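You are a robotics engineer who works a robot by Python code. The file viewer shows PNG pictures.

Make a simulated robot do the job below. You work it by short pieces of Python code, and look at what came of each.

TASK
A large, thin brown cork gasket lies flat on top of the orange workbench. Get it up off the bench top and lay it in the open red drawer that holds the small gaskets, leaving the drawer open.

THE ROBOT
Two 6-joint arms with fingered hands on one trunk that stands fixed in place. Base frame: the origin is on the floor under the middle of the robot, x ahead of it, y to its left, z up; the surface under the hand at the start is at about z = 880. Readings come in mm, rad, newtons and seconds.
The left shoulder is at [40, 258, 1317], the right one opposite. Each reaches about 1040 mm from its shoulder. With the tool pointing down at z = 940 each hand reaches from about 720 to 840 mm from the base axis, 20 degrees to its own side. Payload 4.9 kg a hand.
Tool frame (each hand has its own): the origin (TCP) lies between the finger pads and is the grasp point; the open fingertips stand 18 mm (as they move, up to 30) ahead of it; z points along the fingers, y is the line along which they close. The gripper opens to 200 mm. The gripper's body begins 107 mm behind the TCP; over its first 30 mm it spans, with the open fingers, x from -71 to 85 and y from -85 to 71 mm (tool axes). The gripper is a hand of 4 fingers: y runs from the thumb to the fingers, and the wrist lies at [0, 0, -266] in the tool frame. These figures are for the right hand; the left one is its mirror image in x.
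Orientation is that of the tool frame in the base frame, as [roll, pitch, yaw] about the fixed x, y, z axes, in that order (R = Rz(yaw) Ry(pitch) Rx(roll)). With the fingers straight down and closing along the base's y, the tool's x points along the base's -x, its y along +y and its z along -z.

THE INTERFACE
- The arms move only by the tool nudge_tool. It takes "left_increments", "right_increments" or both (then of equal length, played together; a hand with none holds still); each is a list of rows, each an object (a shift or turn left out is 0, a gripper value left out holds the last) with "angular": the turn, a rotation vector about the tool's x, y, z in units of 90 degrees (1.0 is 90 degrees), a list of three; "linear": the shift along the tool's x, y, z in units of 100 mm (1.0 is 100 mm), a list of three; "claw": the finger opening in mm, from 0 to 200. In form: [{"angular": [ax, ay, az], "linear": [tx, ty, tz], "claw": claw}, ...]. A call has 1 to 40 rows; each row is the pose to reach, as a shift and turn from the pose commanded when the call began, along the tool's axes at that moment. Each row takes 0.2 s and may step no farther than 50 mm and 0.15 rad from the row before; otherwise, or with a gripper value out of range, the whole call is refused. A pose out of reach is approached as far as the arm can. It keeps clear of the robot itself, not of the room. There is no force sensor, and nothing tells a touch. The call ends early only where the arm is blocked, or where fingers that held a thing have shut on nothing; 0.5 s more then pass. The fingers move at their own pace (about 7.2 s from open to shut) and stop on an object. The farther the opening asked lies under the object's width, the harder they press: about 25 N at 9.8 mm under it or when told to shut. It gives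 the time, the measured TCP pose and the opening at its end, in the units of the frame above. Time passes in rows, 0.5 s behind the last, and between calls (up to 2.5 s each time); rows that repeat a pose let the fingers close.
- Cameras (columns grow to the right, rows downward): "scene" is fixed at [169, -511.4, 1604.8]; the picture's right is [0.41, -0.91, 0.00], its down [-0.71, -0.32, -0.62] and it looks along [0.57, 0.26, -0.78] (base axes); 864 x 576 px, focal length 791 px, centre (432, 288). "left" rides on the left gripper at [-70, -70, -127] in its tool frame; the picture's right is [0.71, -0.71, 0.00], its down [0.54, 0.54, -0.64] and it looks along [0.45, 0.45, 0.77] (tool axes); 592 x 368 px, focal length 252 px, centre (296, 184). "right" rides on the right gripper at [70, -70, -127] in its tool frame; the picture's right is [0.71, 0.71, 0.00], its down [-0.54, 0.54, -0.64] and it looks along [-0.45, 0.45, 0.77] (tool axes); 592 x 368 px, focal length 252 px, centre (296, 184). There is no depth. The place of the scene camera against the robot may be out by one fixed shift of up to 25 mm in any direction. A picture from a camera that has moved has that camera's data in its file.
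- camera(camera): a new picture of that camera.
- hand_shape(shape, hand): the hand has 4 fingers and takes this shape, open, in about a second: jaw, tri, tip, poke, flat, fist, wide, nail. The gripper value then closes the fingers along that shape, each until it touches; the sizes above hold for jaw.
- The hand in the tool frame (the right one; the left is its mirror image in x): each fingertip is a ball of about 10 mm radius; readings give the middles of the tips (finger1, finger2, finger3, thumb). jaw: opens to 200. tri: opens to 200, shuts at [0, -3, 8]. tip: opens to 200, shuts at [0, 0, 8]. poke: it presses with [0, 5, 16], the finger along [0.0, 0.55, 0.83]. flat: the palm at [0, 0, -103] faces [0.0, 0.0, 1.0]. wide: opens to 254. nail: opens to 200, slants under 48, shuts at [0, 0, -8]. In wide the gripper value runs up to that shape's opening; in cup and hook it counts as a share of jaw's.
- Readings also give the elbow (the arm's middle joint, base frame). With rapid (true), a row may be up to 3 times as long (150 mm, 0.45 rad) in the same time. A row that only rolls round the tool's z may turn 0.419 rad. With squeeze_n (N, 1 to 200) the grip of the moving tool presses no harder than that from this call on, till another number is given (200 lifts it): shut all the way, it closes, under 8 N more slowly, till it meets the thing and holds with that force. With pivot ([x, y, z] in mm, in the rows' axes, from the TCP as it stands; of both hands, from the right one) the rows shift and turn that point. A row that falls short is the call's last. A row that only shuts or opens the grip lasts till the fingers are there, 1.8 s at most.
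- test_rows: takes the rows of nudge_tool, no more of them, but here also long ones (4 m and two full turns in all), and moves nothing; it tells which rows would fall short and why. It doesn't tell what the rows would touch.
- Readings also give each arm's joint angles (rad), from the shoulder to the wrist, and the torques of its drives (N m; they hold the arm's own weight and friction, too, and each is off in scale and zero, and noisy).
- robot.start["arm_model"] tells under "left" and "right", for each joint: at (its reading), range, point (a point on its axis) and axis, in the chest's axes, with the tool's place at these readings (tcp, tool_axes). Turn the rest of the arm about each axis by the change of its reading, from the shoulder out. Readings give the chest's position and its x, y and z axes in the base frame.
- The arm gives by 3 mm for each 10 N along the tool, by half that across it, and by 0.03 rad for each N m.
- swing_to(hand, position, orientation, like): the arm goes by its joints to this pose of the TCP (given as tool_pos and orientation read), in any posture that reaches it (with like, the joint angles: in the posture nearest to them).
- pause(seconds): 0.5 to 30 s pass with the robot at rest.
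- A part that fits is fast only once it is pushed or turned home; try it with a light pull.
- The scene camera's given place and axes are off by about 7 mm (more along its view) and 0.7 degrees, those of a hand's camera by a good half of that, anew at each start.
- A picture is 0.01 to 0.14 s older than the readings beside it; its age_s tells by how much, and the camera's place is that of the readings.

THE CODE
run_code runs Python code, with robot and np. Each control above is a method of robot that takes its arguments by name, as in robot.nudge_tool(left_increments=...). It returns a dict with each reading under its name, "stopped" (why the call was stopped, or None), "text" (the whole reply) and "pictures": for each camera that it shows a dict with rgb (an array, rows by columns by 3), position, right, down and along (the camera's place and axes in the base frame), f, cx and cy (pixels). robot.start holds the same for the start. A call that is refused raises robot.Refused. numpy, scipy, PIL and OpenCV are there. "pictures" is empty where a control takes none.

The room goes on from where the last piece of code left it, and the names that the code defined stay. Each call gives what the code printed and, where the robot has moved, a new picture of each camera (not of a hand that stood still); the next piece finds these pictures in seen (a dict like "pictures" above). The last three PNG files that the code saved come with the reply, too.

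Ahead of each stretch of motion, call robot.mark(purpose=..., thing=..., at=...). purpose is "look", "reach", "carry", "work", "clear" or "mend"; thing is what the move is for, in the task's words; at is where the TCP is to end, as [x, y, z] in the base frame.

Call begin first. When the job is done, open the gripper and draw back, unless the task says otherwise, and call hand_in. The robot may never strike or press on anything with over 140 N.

Request:
begin()

```text
The code runs in /workdir/runs/start0.
time: 0.0
left_tool_pos: [736.8, 10.3, 1062.9]
left_orientation: [3.141, 0.0, 2.711]
left_width: 199.8
left_shape: jaw
left_fingertips: [[-109.9, 0.4, 8.1], [-0.7, 110.8, 8.5], [110.0, 0.1, 7.7], [0.0, -109.8, 6.8]]
left_joint angles: [1.168, -0.372, 0.0, 0.761, 0.862, -2.543, 2.445]
left_joint torques: [33.99, -5.76, -1.02, 13.15, 0.08, 0.4, -0.14]
left_elbow: [373.7, 119.6, 1209.8]
right_tool_pos: [486.4, -554.6, 1069.3]
right_orientation: [-3.141, -0.002, 2.712]
right_width: 199.8
right_shape: jaw
right_fingertips: [[108.9, -0.2, 8.0], [0.4, 109.3, 8.1], [-108.1, -0.1, 7.8], [0.1, -109.7, 7.4]]
right_joint angles: [-0.248, 1.976, 0.0, 1.782, -1.651, 1.478, 1.78]
right_joint torques: [18.04, 19.09, -0.68, -3.75, -0.16, 0.22, -0.22]
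right_elbow: [107.1, -600.2, 1450.3]
chest position: [0.7, 1.2, 1315.6]
chest axes: [[1.0, 0.0, 0.0], [0.0, 1.0, 0.0], [0.0, 0.0, 1.0]]
at 0 s; pictures: scene, right, left
```

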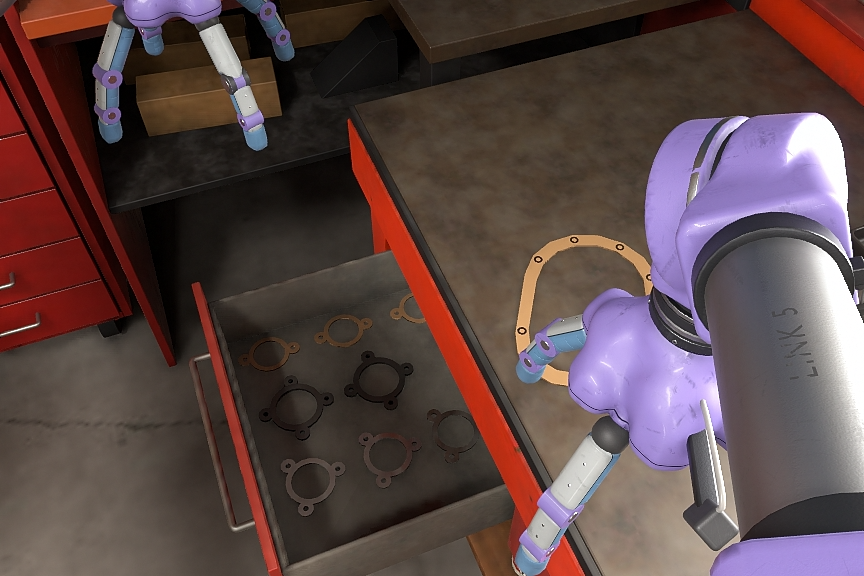

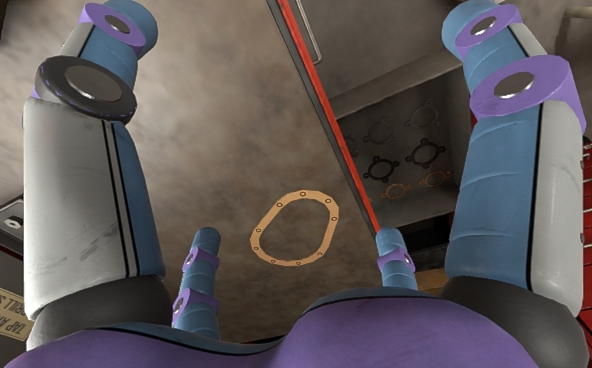

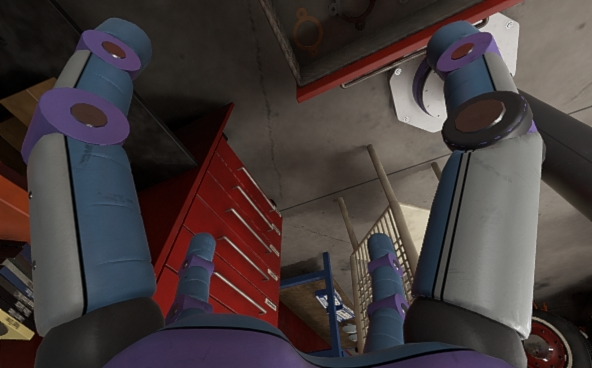

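```python
from PIL import Image
import cv2
S=robot.start
print(S.keys())
for k,p in S['pictures'].items():
    print(k,{a:(b if a!='rgb' else b.shape) for a,b in p.items()})
print(S['arm_model'])
P=S['pictures']
Image.fromarray(P['scene']['rgb']).resize((1728,1152),Image.LANCZOS).save('s.png')
Image.fromarray(P['right']['rgb']).resize((592*3,368*3),Image.LANCZOS).save('r.png')
Image.fromarray(P['left']['rgb']).resize((592*3,368*3),Image.LANCZOS).save('l.png')
```

```text
dict_keys(['stopped', 'text', 'time', 'left_tool_pos', 'left_orientation', 'left_width', 'left_shape', 'left_fingertips', 'left_joint angles', 'left_joint torques', 'left_elbow', 'right_tool_pos', 'right_orientation', 'right_width', 'right_shape', 'right_fingertips', 'right_joint angles', 'right_joint torques', 'right_elbow', 'chest position', 'chest axes', 'pictures', 'arm_model'])
scene {'position': array([ 169. , -511.4, 1604.8]), 'right': array([ 0.4106, -0.9118,  0.    ]), 'down': array([-0.714 , -0.3215, -0.6219]), 'along': array([ 0.5671,  0.2553, -0.7831]), 'f': 791.3, 'cx': 432.0, 'cy': 288.0, 'age_s': 0.106, 'rgb': (576, 864, 3)}
right {'position': array([ 394.5, -588.6, 1196.6]), 'right': array([-3.466e-01,  9.380e-01,  8.000e-04]), 'down': array([0.719 , 0.2652, 0.6424]), 'along': array([ 0.6024,  0.2233, -0.7664]), 'f': 251.6, 'cx': 296.0, 'cy': 184.0, 'age_s': 0.016, 'rgb': (368, 592, 3)}
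left {'position': array([ 772.2,  -83.4, 1189.7]), 'right': array([-0.938 , -0.3467, -0.0022]), 'down': array([-0.2665,  0.7171,  0.644 ]), 'along': array([-0.2217,  0.6047, -0.7651]), 'f': 251.6, 'cx': 296.0, 'cy': 184.0, 'age_s': 0.035, 'rgb': (368, 592, 3)}
{'left': {'at': [1.16797, -0.37228, 0.0, 0.76079, 0.86307, -2.54364, 2.44451], 'range': [[-1.15192, 2.96706], [-0.40143, 2.56563], [0.0, 0.0], [0.03491, 2.51327], [-2.86234, 2.86234], [-2.86234, 2.86234], [-3.00197, 3.00197]], 'point': [[40.0, 181.6, 0.0], [40.0, 258.1, 0.0], [135.9, 217.4, -40.9], [372.6, 122.4, -106.1], [496.1, 80.6, -89.1], [737.1, 9.3, 11.0], [737.2, 9.4, -44.0]], 'axis': [[0.0, -1.0, 0.0], [0.392, 0.0, 0.92], [0.0, 0.0, 0.0], [-0.3347, -0.9315, 0.1426], [-0.8909, 0.2635, -0.3699], [-0.836, -0.2276, 0.4993], [-0.0007, -0.0012, 1.0]], 'slides': [False, False, False, False, False, False, False], 'tcp': [737.3, 9.6, -254.7], 'tool_axes': [[-0.9082, 0.4186, -0.0002], [0.4186, 0.9082, 0.0014], [0.0007, 0.0012, -1.0]]}, 'right': {'at': [-0.24766, 1.97571, 0.0, 1.78216, -1.65143, 1.47777, 1.78006], 'range': [[-1.15192, 2.96706], [-0.40143, 2.56563], [0.0, 0.0], [0.03491, 2.51327], [-2.86234, 2.86234], [-2.86234, 2.86234], [-3.00197, 3.00197]], 'point': [[40.0, -181.7, 0.0], [40.0, -258.1, 0.0], [50.8, -361.0, 42.8], [107.8, -601.1, 134.5], [235.7, -606.0, 104.3], [486.6, -553.8, 17.8], [486.6, -553.8, -37.2]], 'axis': [[0.0, -1.0, 0.0], [-0.9695, 0.0, 0.2451], [0.0, 0.0, 0.0], [0.2252, 0.3939, 0.8911], [0.9277, 0.1929, -0.3198], [0.1912, 0.8447, -0.5], [0.0, 0.0002, -1.0]], 'slides': [False, False, False, False, False, False, False], 'tcp': [486.6, -553.8, -247.9], 'tool_axes': [[-0.9082, 0.4186, 0.0001], [0.4186, 0.9082, 0.0002], [0.0, 0.0002, -1.0]]}}
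at 0 s; pictures: s.png, r.png, l.png
```

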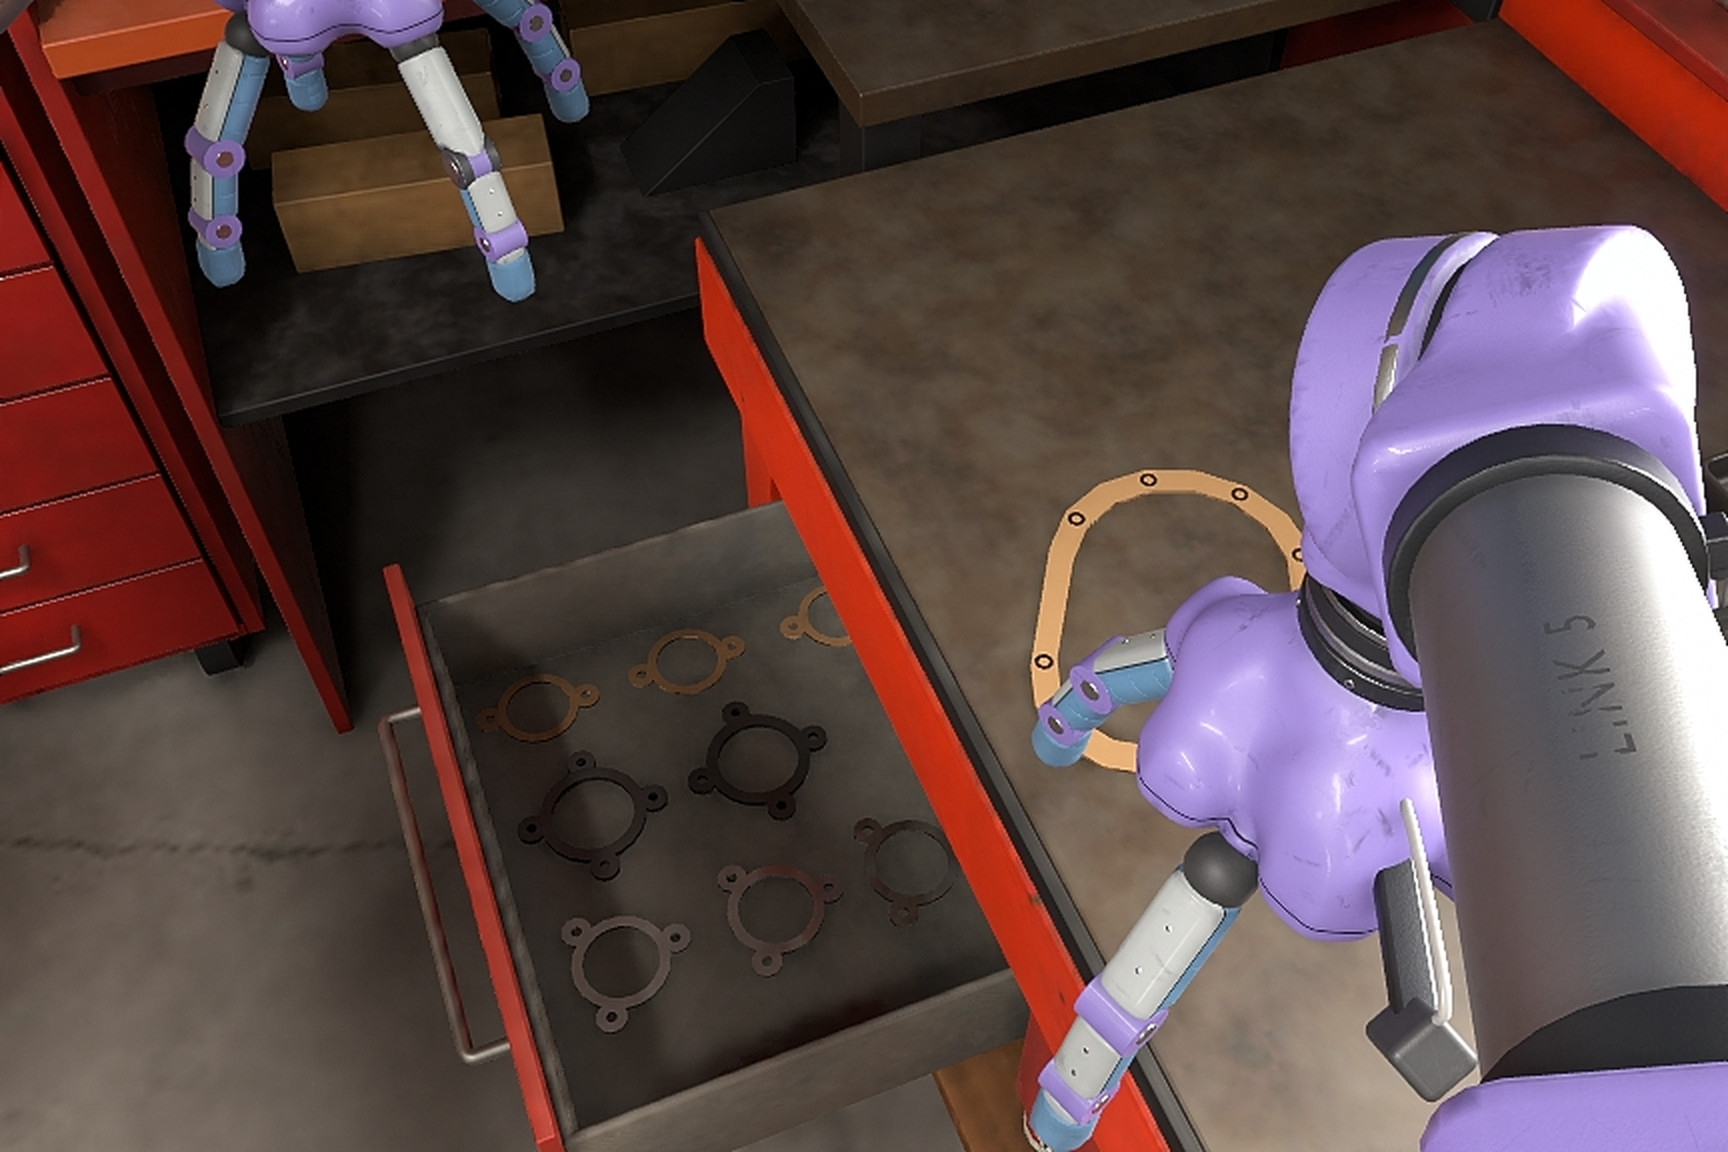

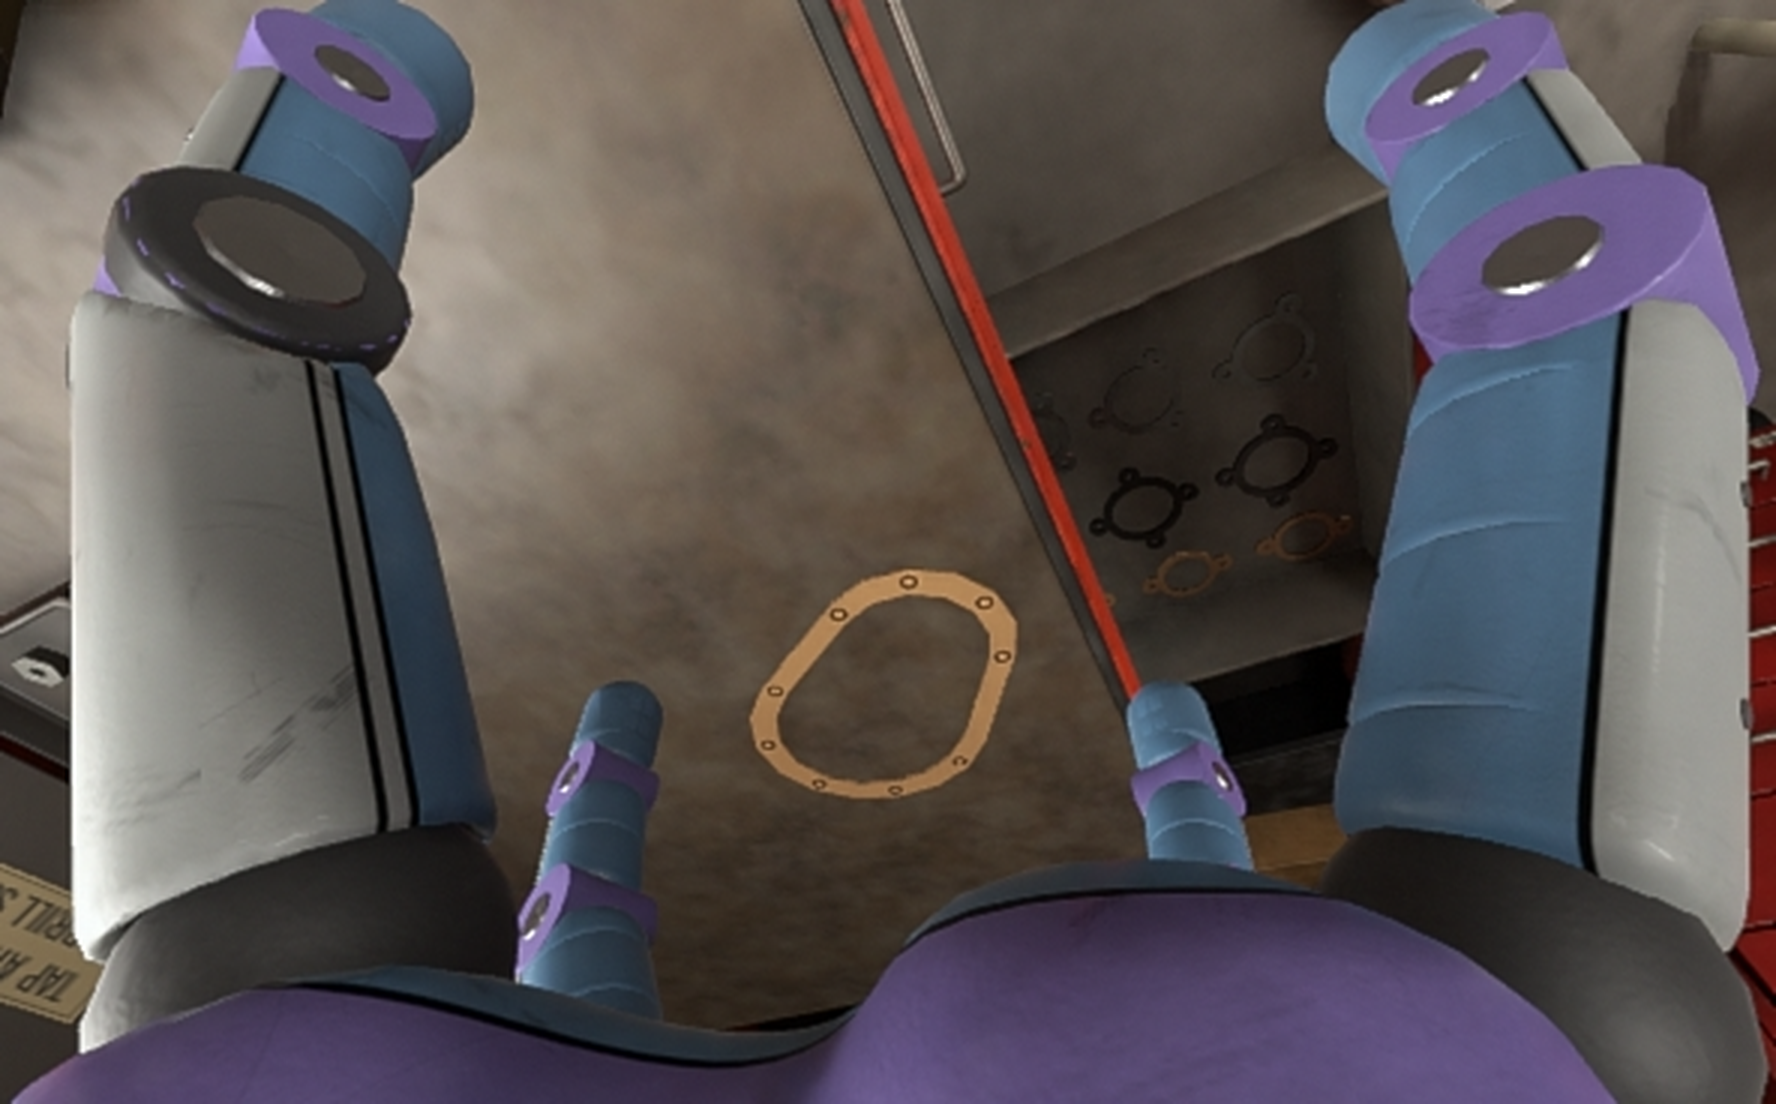

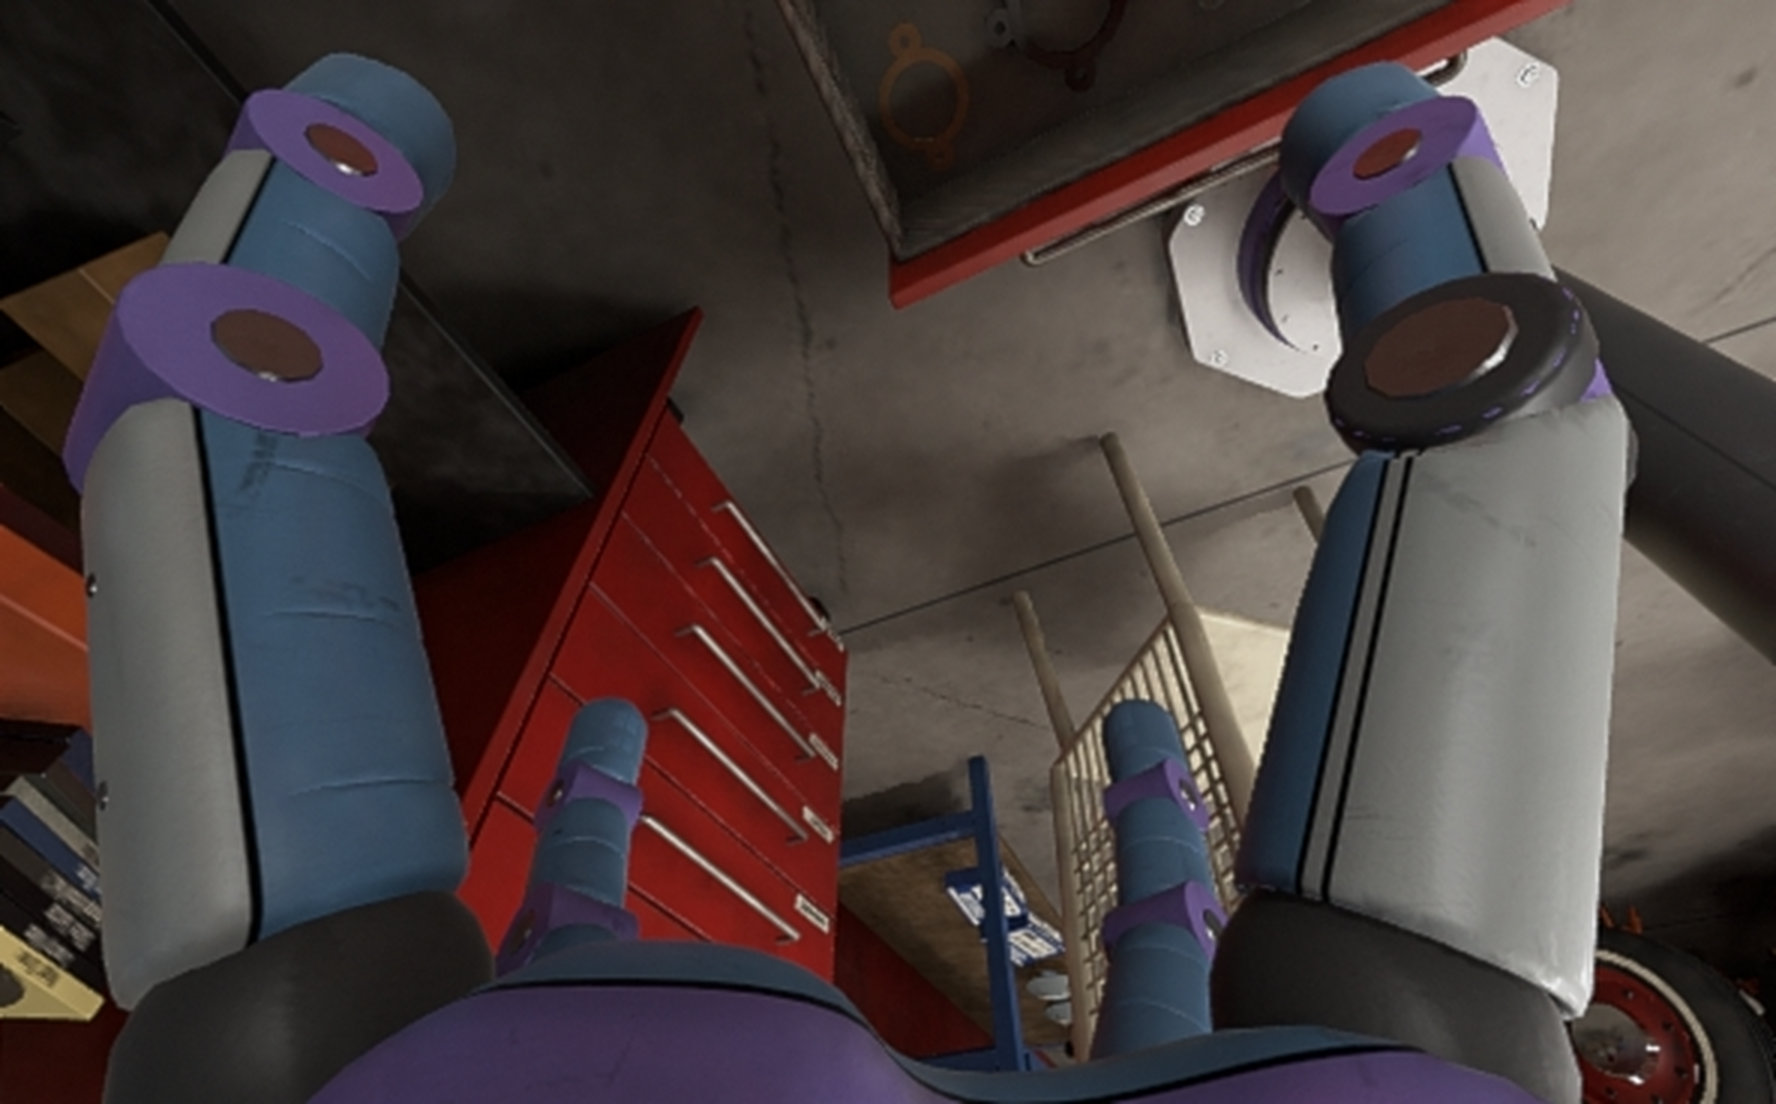

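```python
np.set_printoptions(precision=1,suppress=True,linewidth=150)
def ray(p,u,v):
    d=np.array(p['along'])+np.array(p['right'])*(u-p['cx'])/p['f']+np.array(p['down'])*(v-p['cy'])/p['f']
    return np.array(p['position'],float),d/np.linalg.norm(d)
def onz(p,u,v,z):
    o,d=ray(p,u,v); return o+d*(z-o[2])/d[2]
def proj(p,X):
    d=np.array(X,float)-p['position']; a=d@p['along']
    return np.array([p['cx']+p['f']*(d@p['right'])/a,p['cy']+p['f']*(d@p['down'])/a])
def tri(*obs):
    A=np.zeros((3,3));b=np.zeros(3);rs=[]
    for p,u,v in obs:
        o,d=ray(p,u,v);M=np.eye(3)-np.outer(d,d);A+=M;b+=M@o;rs.append((o,M))
    X=np.linalg.solve(A,b)
    return X,[round(float(np.linalg.norm(M@(X-o))),1) for o,M in rs]
s,r,l=P['scene'],P['right'],P['left']
def sc(u,v,k): return ((u+.5)/k-.5,(v+.5)/k-.5)
for q in [(1148,480),(1240,494),(1298,555),(1076,518),(1044,661)]: print('s',q,onz(s,*sc(*q,2),880))
for q in [(908,582),(984,602),(1002,657),(960,761),(895,790),(819,785),(768,745),(775,691),(838,614)]: print('r',q,onz(r,*sc(*q,3),880))
def ortho(p,z,x0,x1,y0,y1,k=2):
    # image: up = +x, left=+y
    xs=np.arange(x1,x0,-1/k); ys=np.arange(y1,y0,-1/k)
    X,Y=np.meshgrid(xs,ys,indexing='ij')
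    D=np.stack([X,Y,np.full_like(X,z)],-1)-p['position']
    a=D@p['along']; u=p['cx']+p['f']*(D@p['right'])/a; v=p['cy']+p['f']*(D@p['down'])/a
    u[a<=0]=-10
    im=cv2.remap(np.ascontiguousarray(p['rgb']),u.astype('f4'),v.astype('f4'),cv2.INTER_CUBIC)
    im=np.ascontiguousarray(im)
    for x in range(int(np.ceil(x0/50))*50,int(x1)+1,50):
        yy=int((x1-x)*k); cv2.line(im,(0,yy),(im.shape[1],yy),(0,160,0),1); cv2.putText(im,str(x),(2,yy-2),0,.45,(255,255,0),1)
    for y in range(int(np.ceil(y0/50))*50,int(y1)+1,50):
        xx=int((y1-y)*k); cv2.line(im,(xx,0),(xx,im.shape[0]),(0,160,0),1); cv2.putText(im,str(y),(xx+2,12),0,.45,(255,255,0),1)
    return im
Image.fromarray(ortho(s,880,250,1100,-800,0,1.5)).save('a.png')
Image.fromarray(ortho(r,880,250,1100,-800,0,1.5)).save('b.png')
```

```text
s (1148, 480) [ 834.5 -402.9  880. ]
s (1240, 494) [ 846.5 -457.6  880. ]
s (1298, 555) [ 813.9 -502.1  880. ]
s (1076, 518) [ 787.2 -372.8  880. ]
s (1044, 661) [ 680.  -391.8  880. ]
r (908, 582) [ 659.7 -478.9  880. ]
r (984, 602) [ 659.  -431.9  880. ]
r (1002, 657) [ 697.9 -401.6  880. ]
r (960, 761) [ 807.1 -382.   880. ]
r (895, 790) [ 857.3 -412.5  880. ]
r (819, 785) [ 870.5 -467.4  880. ]
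r (768, 745) [ 835.9 -514.9  880. ]
r (775, 691) [ 778.  -525.1  880. ]
r (838, 614) [ 697.5 -508.2  880. ]
at 0 s; pictures: a.png, b.png
```

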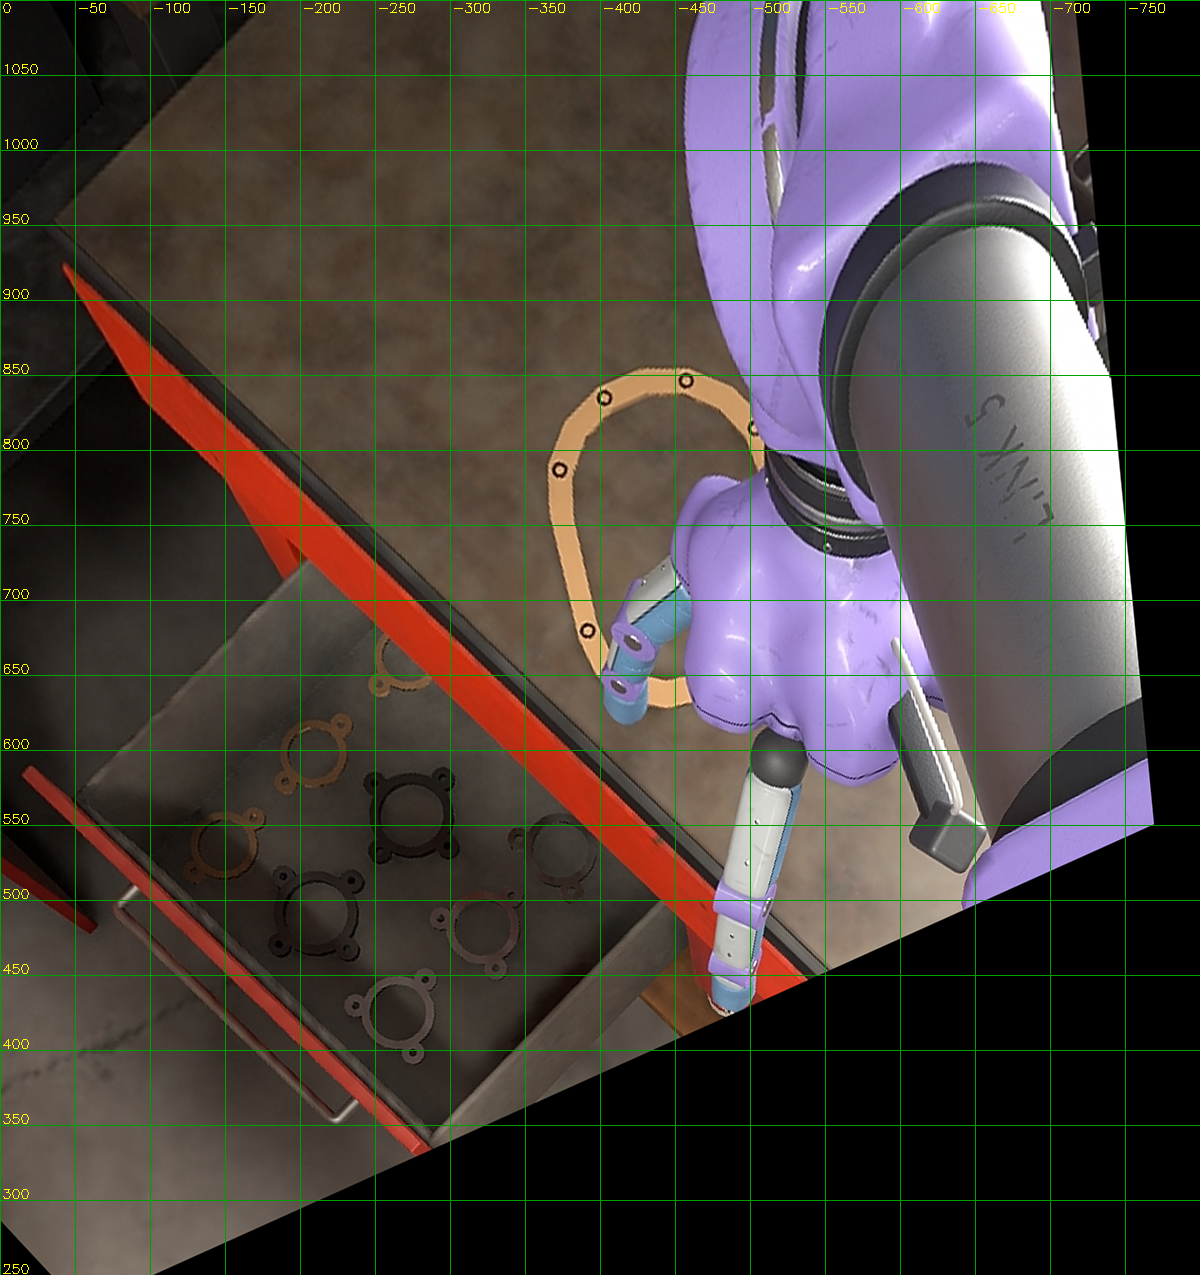

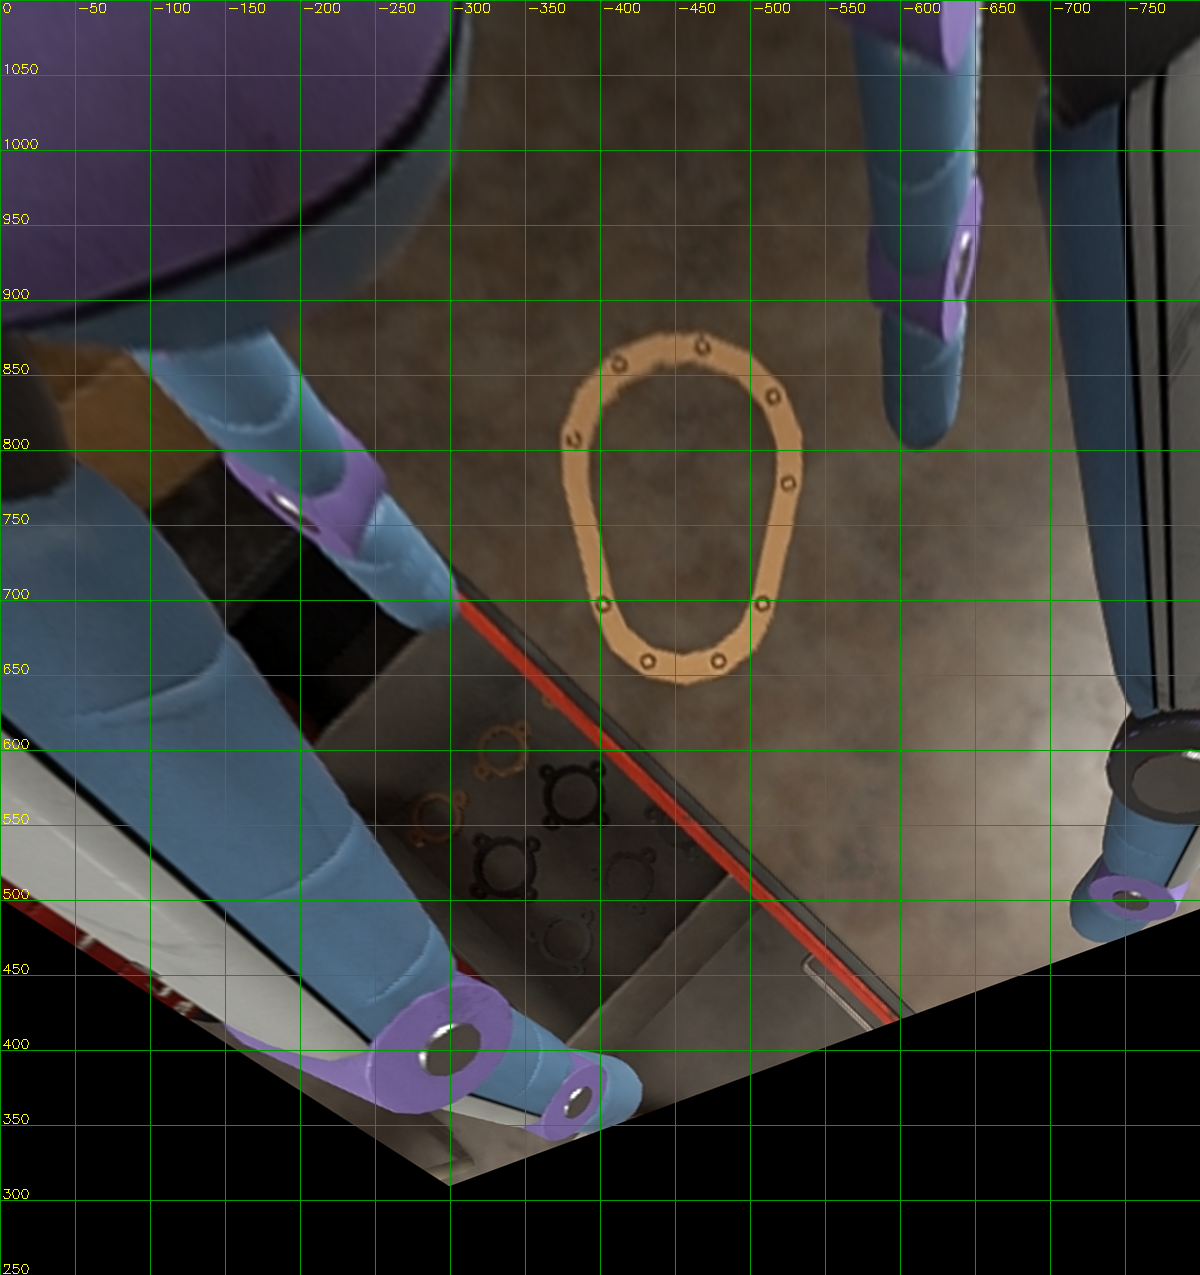

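```python
def crop(p,u0,v0,u1,v1,k,name,g=1.0,pts=None):
    im=p['rgb'][v0:v1,u0:u1].astype(float)/255
    im=(im**g*255).astype('u1')
    im=np.array(Image.fromarray(im).resize(((u1-u0)*k,(v1-v0)*k),Image.BICUBIC))
    if pts is not None:
        for X in pts:
            q=proj(p,X); c=(int((q[0]-u0+.5)*k),int((q[1]-v0+.5)*k)); cv2.circle(im,c,3,(0,255,0),-1)
    Image.fromarray(im).save(name)
from scipy.spatial.transform import Rotation as Rot
def pose(d,h): return np.array(d[h+'_tool_pos']),Rot.from_euler('xyz',d[h+'_orientation']).as_matrix()
tips=[]
for h in ['left','right']:
    p_,R_=pose(S,h); tips+= [p_+R_@np.array(t) for t in S[h+'_fingertips']]
for t in tips: print(t,proj(s,t))
crop(s,320,80,440,200,8,'a.png',0.6)
crop(s,480,210,680,410,6,'b.png',0.8,tips)
crop(s,0,0,864,576,2,'c.png',0.6,tips)
for a,b in [((1148,480),(895,790)),((1240,494),(819,785)),((1298,555),(768,745)),((1076,518),(960,761)),((1044,661),(1002,657)),
  ((757,759),(1143,508)),((592,814),(1276,461)),((620,962),(1273,347)),((776,909),(1142,397)),((686,661),(1187,573)),((537,708),(1303,535))]:
    print(a,b,tri((s,*sc(*a,2)),(r,*sc(*b,3))))
print(tri((s,*sc(537,708,2)),(l,*sc(922,97,3))),tri((r,*sc(1303,535,3)),(l,*sc(922,97,3))))
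print(tri((s,*sc(385,567,2)),(l,*sc(895,308,3))))
```

```text
[ 836.8  -35.2 1054.8] [296.   43.3]
[ 783.7  110.7 1054.5] [166.5  37.9]
[ 636.9   56.3 1055.2] [125.6 123.5]
[ 691.   -89.5 1056. ] [270.2 129.4]
[ 387.3 -509.4 1061.5] [558.4 549.1]
[ 531.5 -455.1 1061.1] [551.5 362.9]
[ 584.6 -599.7 1061.3] [743.1 374.3]
[ 440.6 -654.3 1062. ] [784.6 564.5]
(1148, 480) (895, 790) (array([ 838.8, -410.3,  885.1]), [9.8, 9.8])
(1240, 494) (819, 785) (array([ 841.5, -466. ,  893.2]), [9.4, 9.4])
(1298, 555) (768, 745) (array([ 807.2, -510.7,  894.8]), [9.7, 9.7])
(1076, 518) (960, 761) (array([ 798.2, -377.6,  878.2]), [9.3, 9.3])
(1044, 661) (1002, 657) (array([ 697.8, -393.3,  868.7]), [9.1, 9.1])
(757, 759) (1143, 508) (array([ 750.5, -159.5,  533.7]), [7.9, 7.9])
(592, 814) (1276, 461) (array([651.5, -65. , 534.9]), [6.7, 6.7])
(620, 962) (1273, 347) (array([ 554.7, -141.9,  523.6]), [4.2, 4.2])
(776, 909) (1142, 397) (array([ 644.2, -225.5,  516.5]), [5.4, 5.4])
(686, 661) (1187, 573) (array([805.9, -68. , 544.7]), [8.8, 8.8])
(537, 708) (1303, 535) (array([717.5,  22.8, 539.9]), [8.2, 8.2])
(array([710.7,  11.6, 542.7]), [8.6, 8.6]) (array([715.7,   2.4, 564. ]), [1.7, 1.7])
(array([696.5, 112.1, 686.2]), [4.7, 4.7])
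at 0 s; pictures: a.png, b.png, c.png
```

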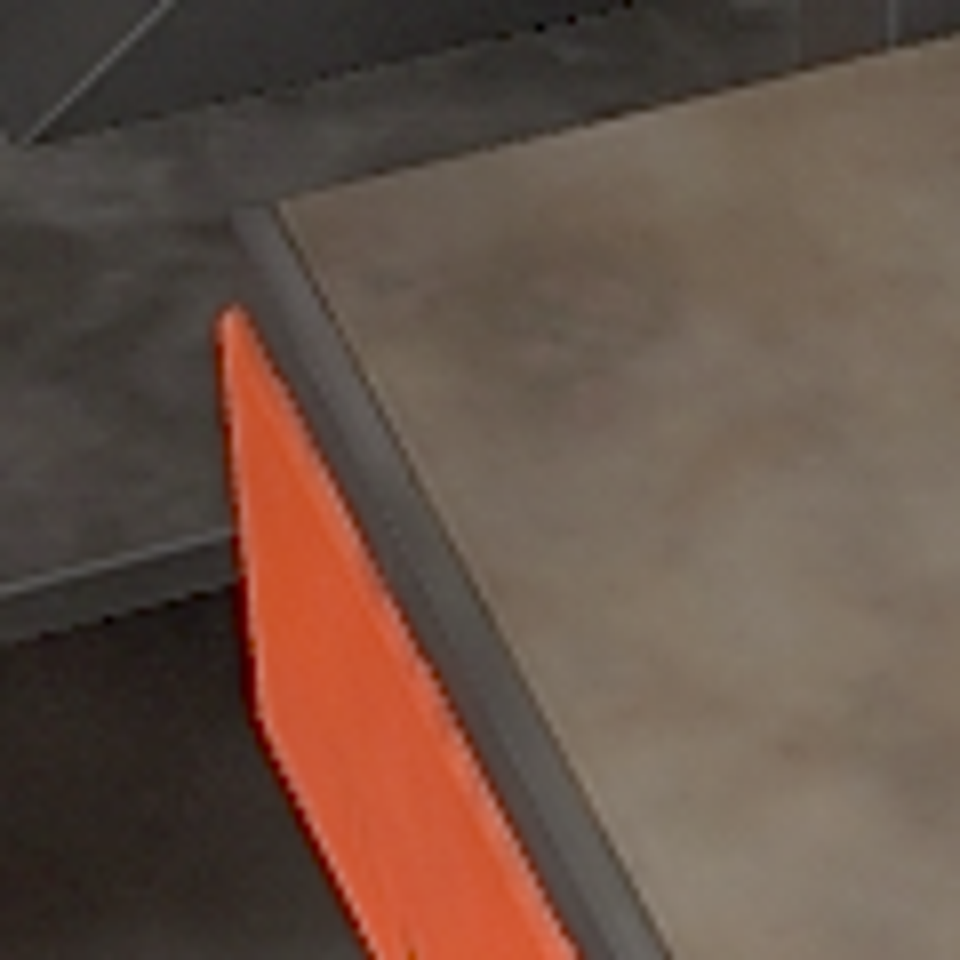

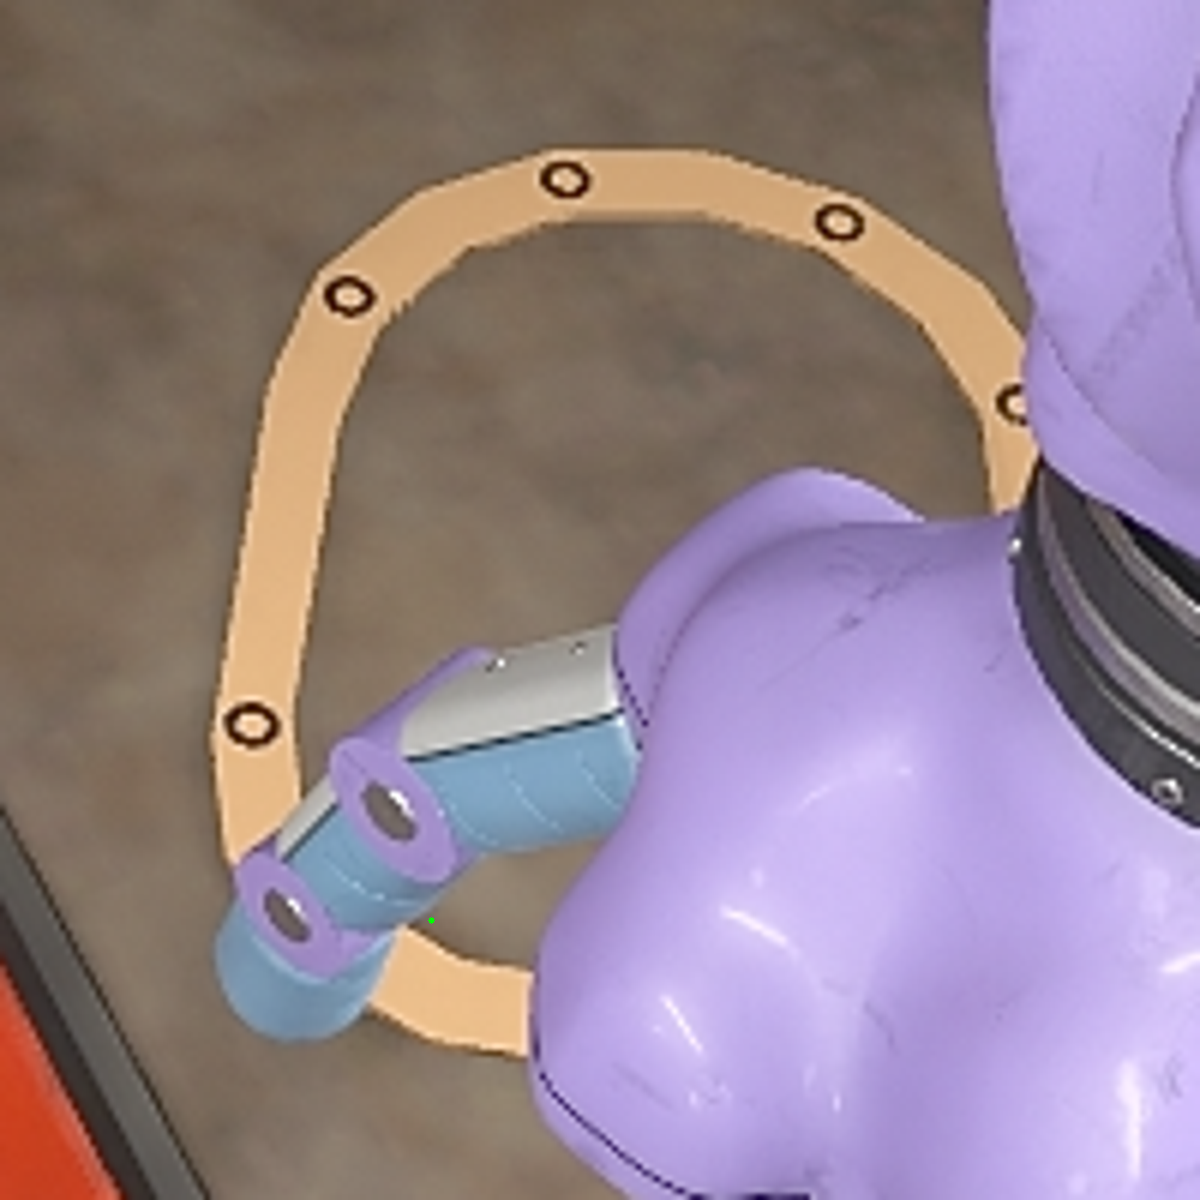

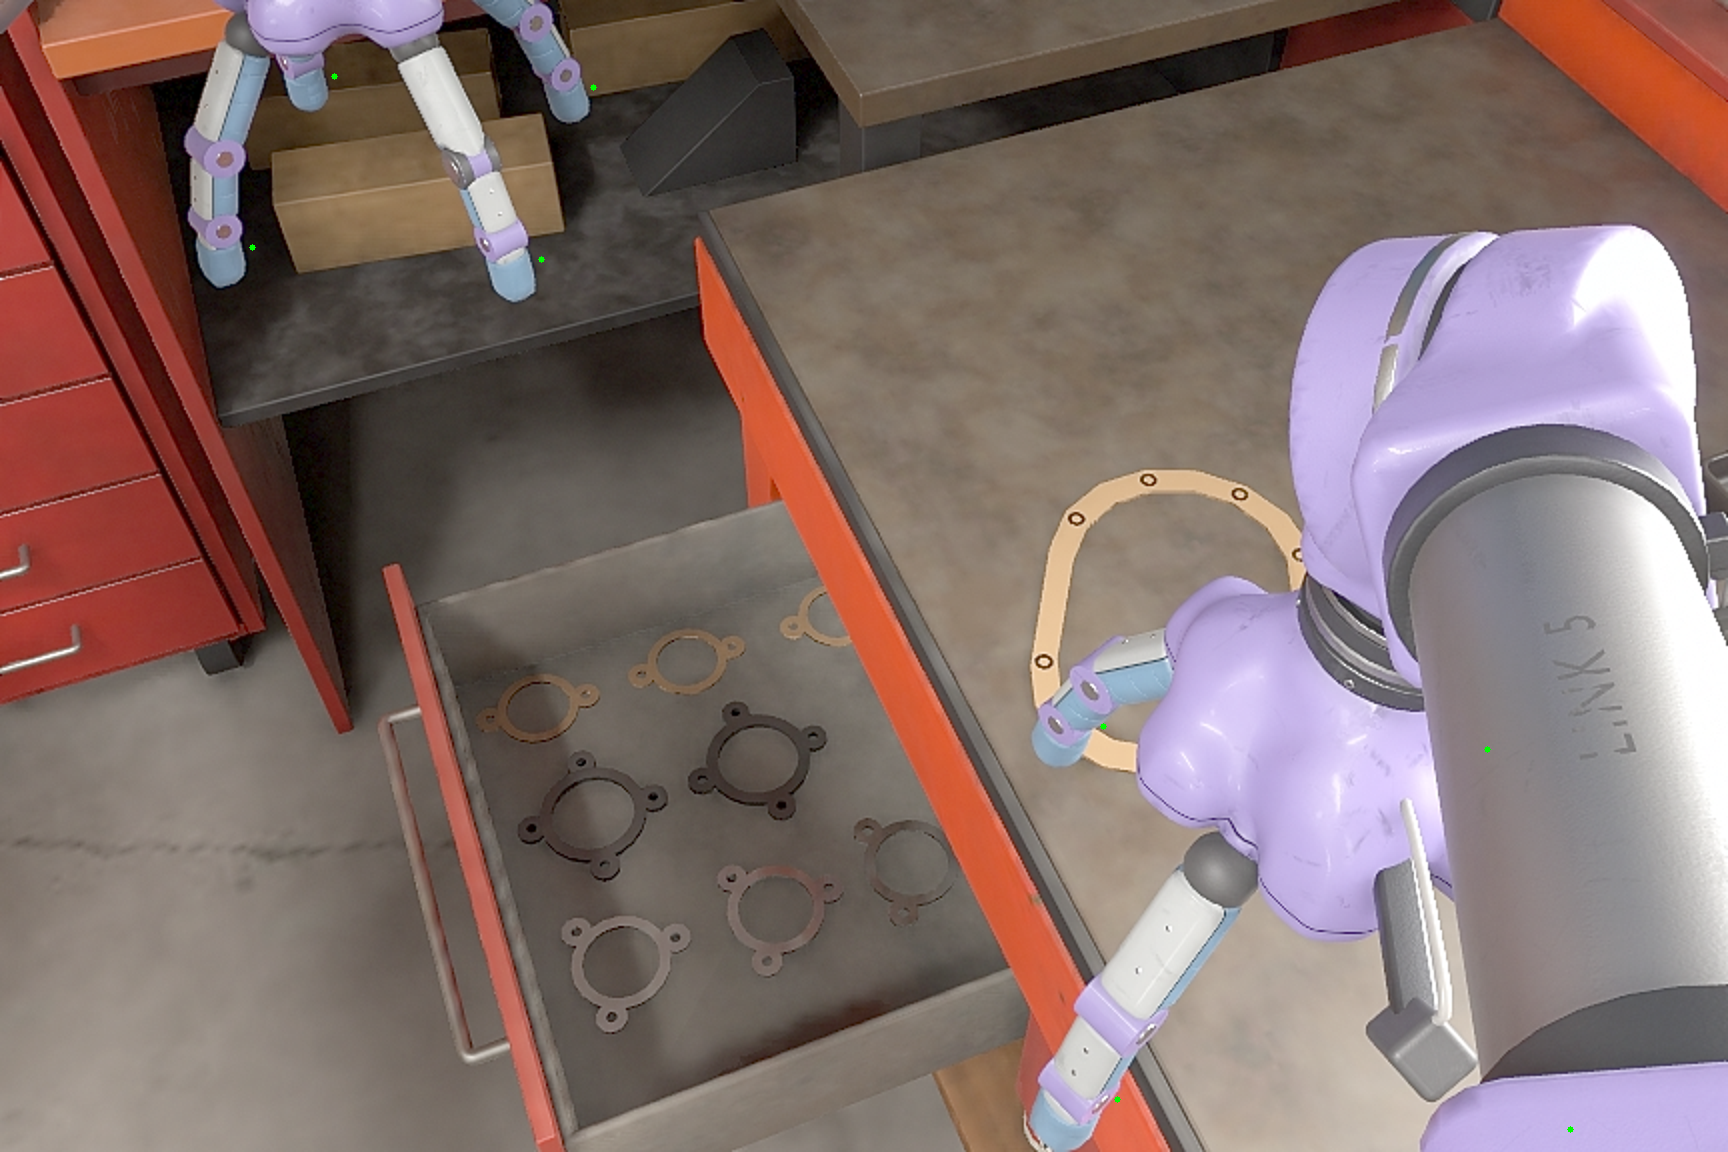

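```python
from scipy.optimize import least_squares
def adj(p,dt,dr):
    # dt, dr in camera axes
    C=np.stack([p['right'],p['down'],p['along']],1)
    U,_,Vt=np.linalg.svd(C);C=U@Vt
    C2=C@Rot.from_rotvec(dr).as_matrix()
    q=dict(p);q['position']=np.array(p['position'])+C@dt;q['right'],q['down'],q['along']=C2.T
    return q
pics={'s0':('scene',s),'r0':('right',r),'l0':('left',l)}
known=[('s0',tips[0],sc(570,104,2),1.5),('s0',tips[1],sc(308,93,2),1.5),('s0',tips[2],sc(224,265,2),1.5),('s0',tips[3],sc(513,279,2),1.5),
('s0',tips[4],sc(1056,1122,2),2),('s0',tips[5],sc(1057,742,2),2),
('r0',tips[6],sc(625,716,3),2),('r0',tips[5],sc(1165,716,3),2),('l0',tips[0],sc(610,733,3),2),('l0',tips[1],sc(1139,733,3),2)]
feat={}
for n,a,b in [('h4',(1148,480),(895,790)),('h5',(1240,494),(819,785)),('h6',(1298,555),(768,745)),('h3',(1076,518),(960,761)),('h2',(1044,661),(1002,657)),
  ('d1',(757,759),(1143,508)),('d2',(592,814),(1276,461)),('d3',(620,962),(1273,347)),('d4',(776,909),(1142,397)),('d5',(686,661),(1187,573)),('d6',(537,708),(1303,535))]:
    feat[n]=[('s0',sc(*a,2)),('r0',sc(*b,3))]
feat['d6'].append(('l0',sc(922,97,3)))
feat['c1']=[('s0',sc(384,568,2)),('l0',sc(895,308,3))]
feat['d7']=[('s0',sc(587,693,2)),('l0',sc(904,39,3))]
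feat['d8']=[('s0',sc(531,828,2)),('l0',sc(1080,76,3))]
for n,b in [('h0',(908,582)),('h1',(984,602)),('h7',(775,691)),('h8',(838,614))]: feat[n]=[('r0',sc(*b,3))]
cams=['scene','right','left']
def BA(zprior=(883,5)):
    names=list(feat)
    X0=[]
    for n in names:
        k,uv=feat[n][0]; X0.append(onz(pics[k][1],*uv,{'h':883,'d':560}.get(n[0],690)))
    def unpack(x):
        c={cams[i]:(x[6*i:6*i+3],x[6*i+3:6*i+6]) for i in range(3)}
        return c,x[18],x[19],dict(zip(names,x[20:].reshape(-1,3)))
    def res(x):
        c,zh,zd,X=unpack(x); pp={k:adj(p,*c[n]) for k,(n,p) in pics.items()}
        o=[]
        for n,st,sr in [('scene',15,.008),('right',2.5,.005),('left',2.5,.005)]: o+=list(c[n][0]/st)+list(c[n][1]/sr)
        for k,Xk,uv,sg in known: o+=list((proj(pp[k],Xk)-uv)/sg)
        for n in names:
            for k,uv in feat[n]: o+=list((proj(pp[k],X[n])-uv)/.6)
            if n[0]=='h': o.append((X[n][2]-zh)/.3)
            if n[0]=='d': o.append((X[n][2]-zd)/1.5)
        o.append((zh-zprior[0])/zprior[1])
        return np.array(o)
    x0=np.r_[np.zeros(18),883,560,np.ravel(X0)]
    so=least_squares(res,x0,x_scale='jac'); cov=np.linalg.inv(so.jac.T@so.jac)
    c,zh,zd,X=unpack(so.x)
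    print('cost',so.cost,len(so.fun)-len(x0),'zh',zh,cov[18,18]**.5,'zd',zd,cov[19,19]**.5)
    for n in cams: print(n,c[n][0],np.degrees(c[n][1]).round(2).tolist())
    return c,X
cal,X=BA()
for n in X: print(n,X[n])
s2,r2,l2=adj(s,*cal['scene']),adj(r,*cal['right']),adj(l,*cal['left'])
Image.fromarray(ortho(r2,X['h2'][2],600,900,-600,-300,4)).save('a.png')
Image.fromarray(ortho(s2,X['h2'][2],600,900,-600,-300,4)).save('b.png')
Image.fromarray(ortho(s2,X['d1'][2],350,1000,-500,200,1.5)).save('c.png')
A_=onz(s2,*sc(709,211,2),880);B_=onz(s2,*sc(1207,1150,2),880);print(A_,B_)
e=(A_-B_)/np.linalg.norm(A_-B_);nn=np.array([-e[1],e[0],0]);print(e.round(3).tolist(),nn.round(3).tolist())
def en(Xp): return np.array([(Xp-B_)@e,(Xp-B_)@nn,Xp[2]])
for n in X: print(n,en(X[n]))
for z in [660,675,690]:
  print(z,[en(onz(s2,*sc(*q,2),z)) for q in [(420,607),(782,502),(574,1133),(1010,968)]],[en(onz(r2,*sc(*q,3),z)) for q in [(1010,358),(1380,200),(1360,635)]])
print([en(onz(s2,*sc(*q,2),X['d1'][2])) for q in [(460,684),(815,577)]])
```

```text
cost 3318.01022282976 48 zh 868.1217528079684 3.0199904528278667 zd 491.61252614359887 5.250185315725269
scene [ -4.7 -10.2 -17.9] [0.04, 1.78, -0.79]
right [5.  1.8 4.9] [0.27, -2.57, -1.07]
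left [-37.2 -75.1 -13.8] [-4.46, -3.91, 5.1]
h4 [ 877.3 -422.9  868.1]
h5 [ 891.6 -480.1  868.1]
h6 [ 857.7 -527.2  868.1]
h3 [ 825.9 -391.2  868.1]
h2 [ 712.5 -410.3  868.1]
d1 [ 788.1 -175.7  492. ]
d2 [684.5 -77.6 492. ]
d3 [ 580.4 -161.3  492.2]
d4 [ 670.3 -249.9  492.1]
d5 [852.3 -75.4 491.9]
d6 [758.4  15.8 489.6]
c1 [755.5 135.9 614.1]
d7 [785.7 -17.7 492.4]
d8 [653.  -35.  490.7]
h0 [ 674.1 -488.6  868.1]
h1 [ 672.3 -441.4  868.1]
h7 [ 799.1 -537.2  868.1]
h8 [ 714.2 -518.8  868.1]
[981.9 -50.6 880. ] [ 470.1 -576.7  880. ]
[0.697, 0.717, 0.0] [-0.717, 0.697, 0.0]
h4 [ 394.2 -184.5  868.1]
h5 [ 363.2 -234.8  868.1]
h6 [ 305.8 -243.2  868.1]
h3 [ 381.1 -125.6  868.1]
h2 [288.4 -57.7 868.1]
d1 [509.2  51.7 492. ]
d2 [507.3 194.4 492. ]
d3 [374.7 210.6 492.2]
d4 [373.9  84.4 492.1]
d5 [625.9  75.7 491.9]
d6 [625.7 206.5 489.6]
c1 [709.8 292.4 614.1]
d7 [620.8 163.6 492.4]
d8 [515.9 246.7 490.7]
h0 [205.5 -84.8 868.1]
h1 [238.  -50.6 868.1]
h7 [ 257.8 -208.2  868.1]
h8 [ 211.8 -134.6  868.1]
660 [array([627. , 276.6, 660. ]), array([630.6, -17.1, 660. ]), array([198.5, 275.7, 660. ]), array([199.4, -17.2, 660. ])] [array([198.7,  -2.7, 660. ]), array([196.8, 250.5, 660. ]), array([613. , 202.3, 660. ])]
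675 [array([614.7, 276.4, 675. ]), array([618.3, -12.7, 675. ]), array([192.8, 275.6, 675. ]), array([193.7, -12.8, 675. ])] [array([191.6,  -1.2, 675. ]), array([189.7, 244.8, 675. ]), array([594.3, 198. , 675. ])]
690 [array([602.4, 276.3, 690. ]), array([605.9,  -8.3, 690. ]), array([187.2, 275.5, 690. ]), array([188.1,  -8.4, 690. ])] [array([184.5,   0.2, 690. ]), array([182.7, 239.1, 690. ]), array([575.5, 193.6, 690. ])]
[array([670.4, 264.2, 492. ]), array([673.1, -63.4, 492. ])]
at 0 s; pictures: a.png, b.png, c.png
```

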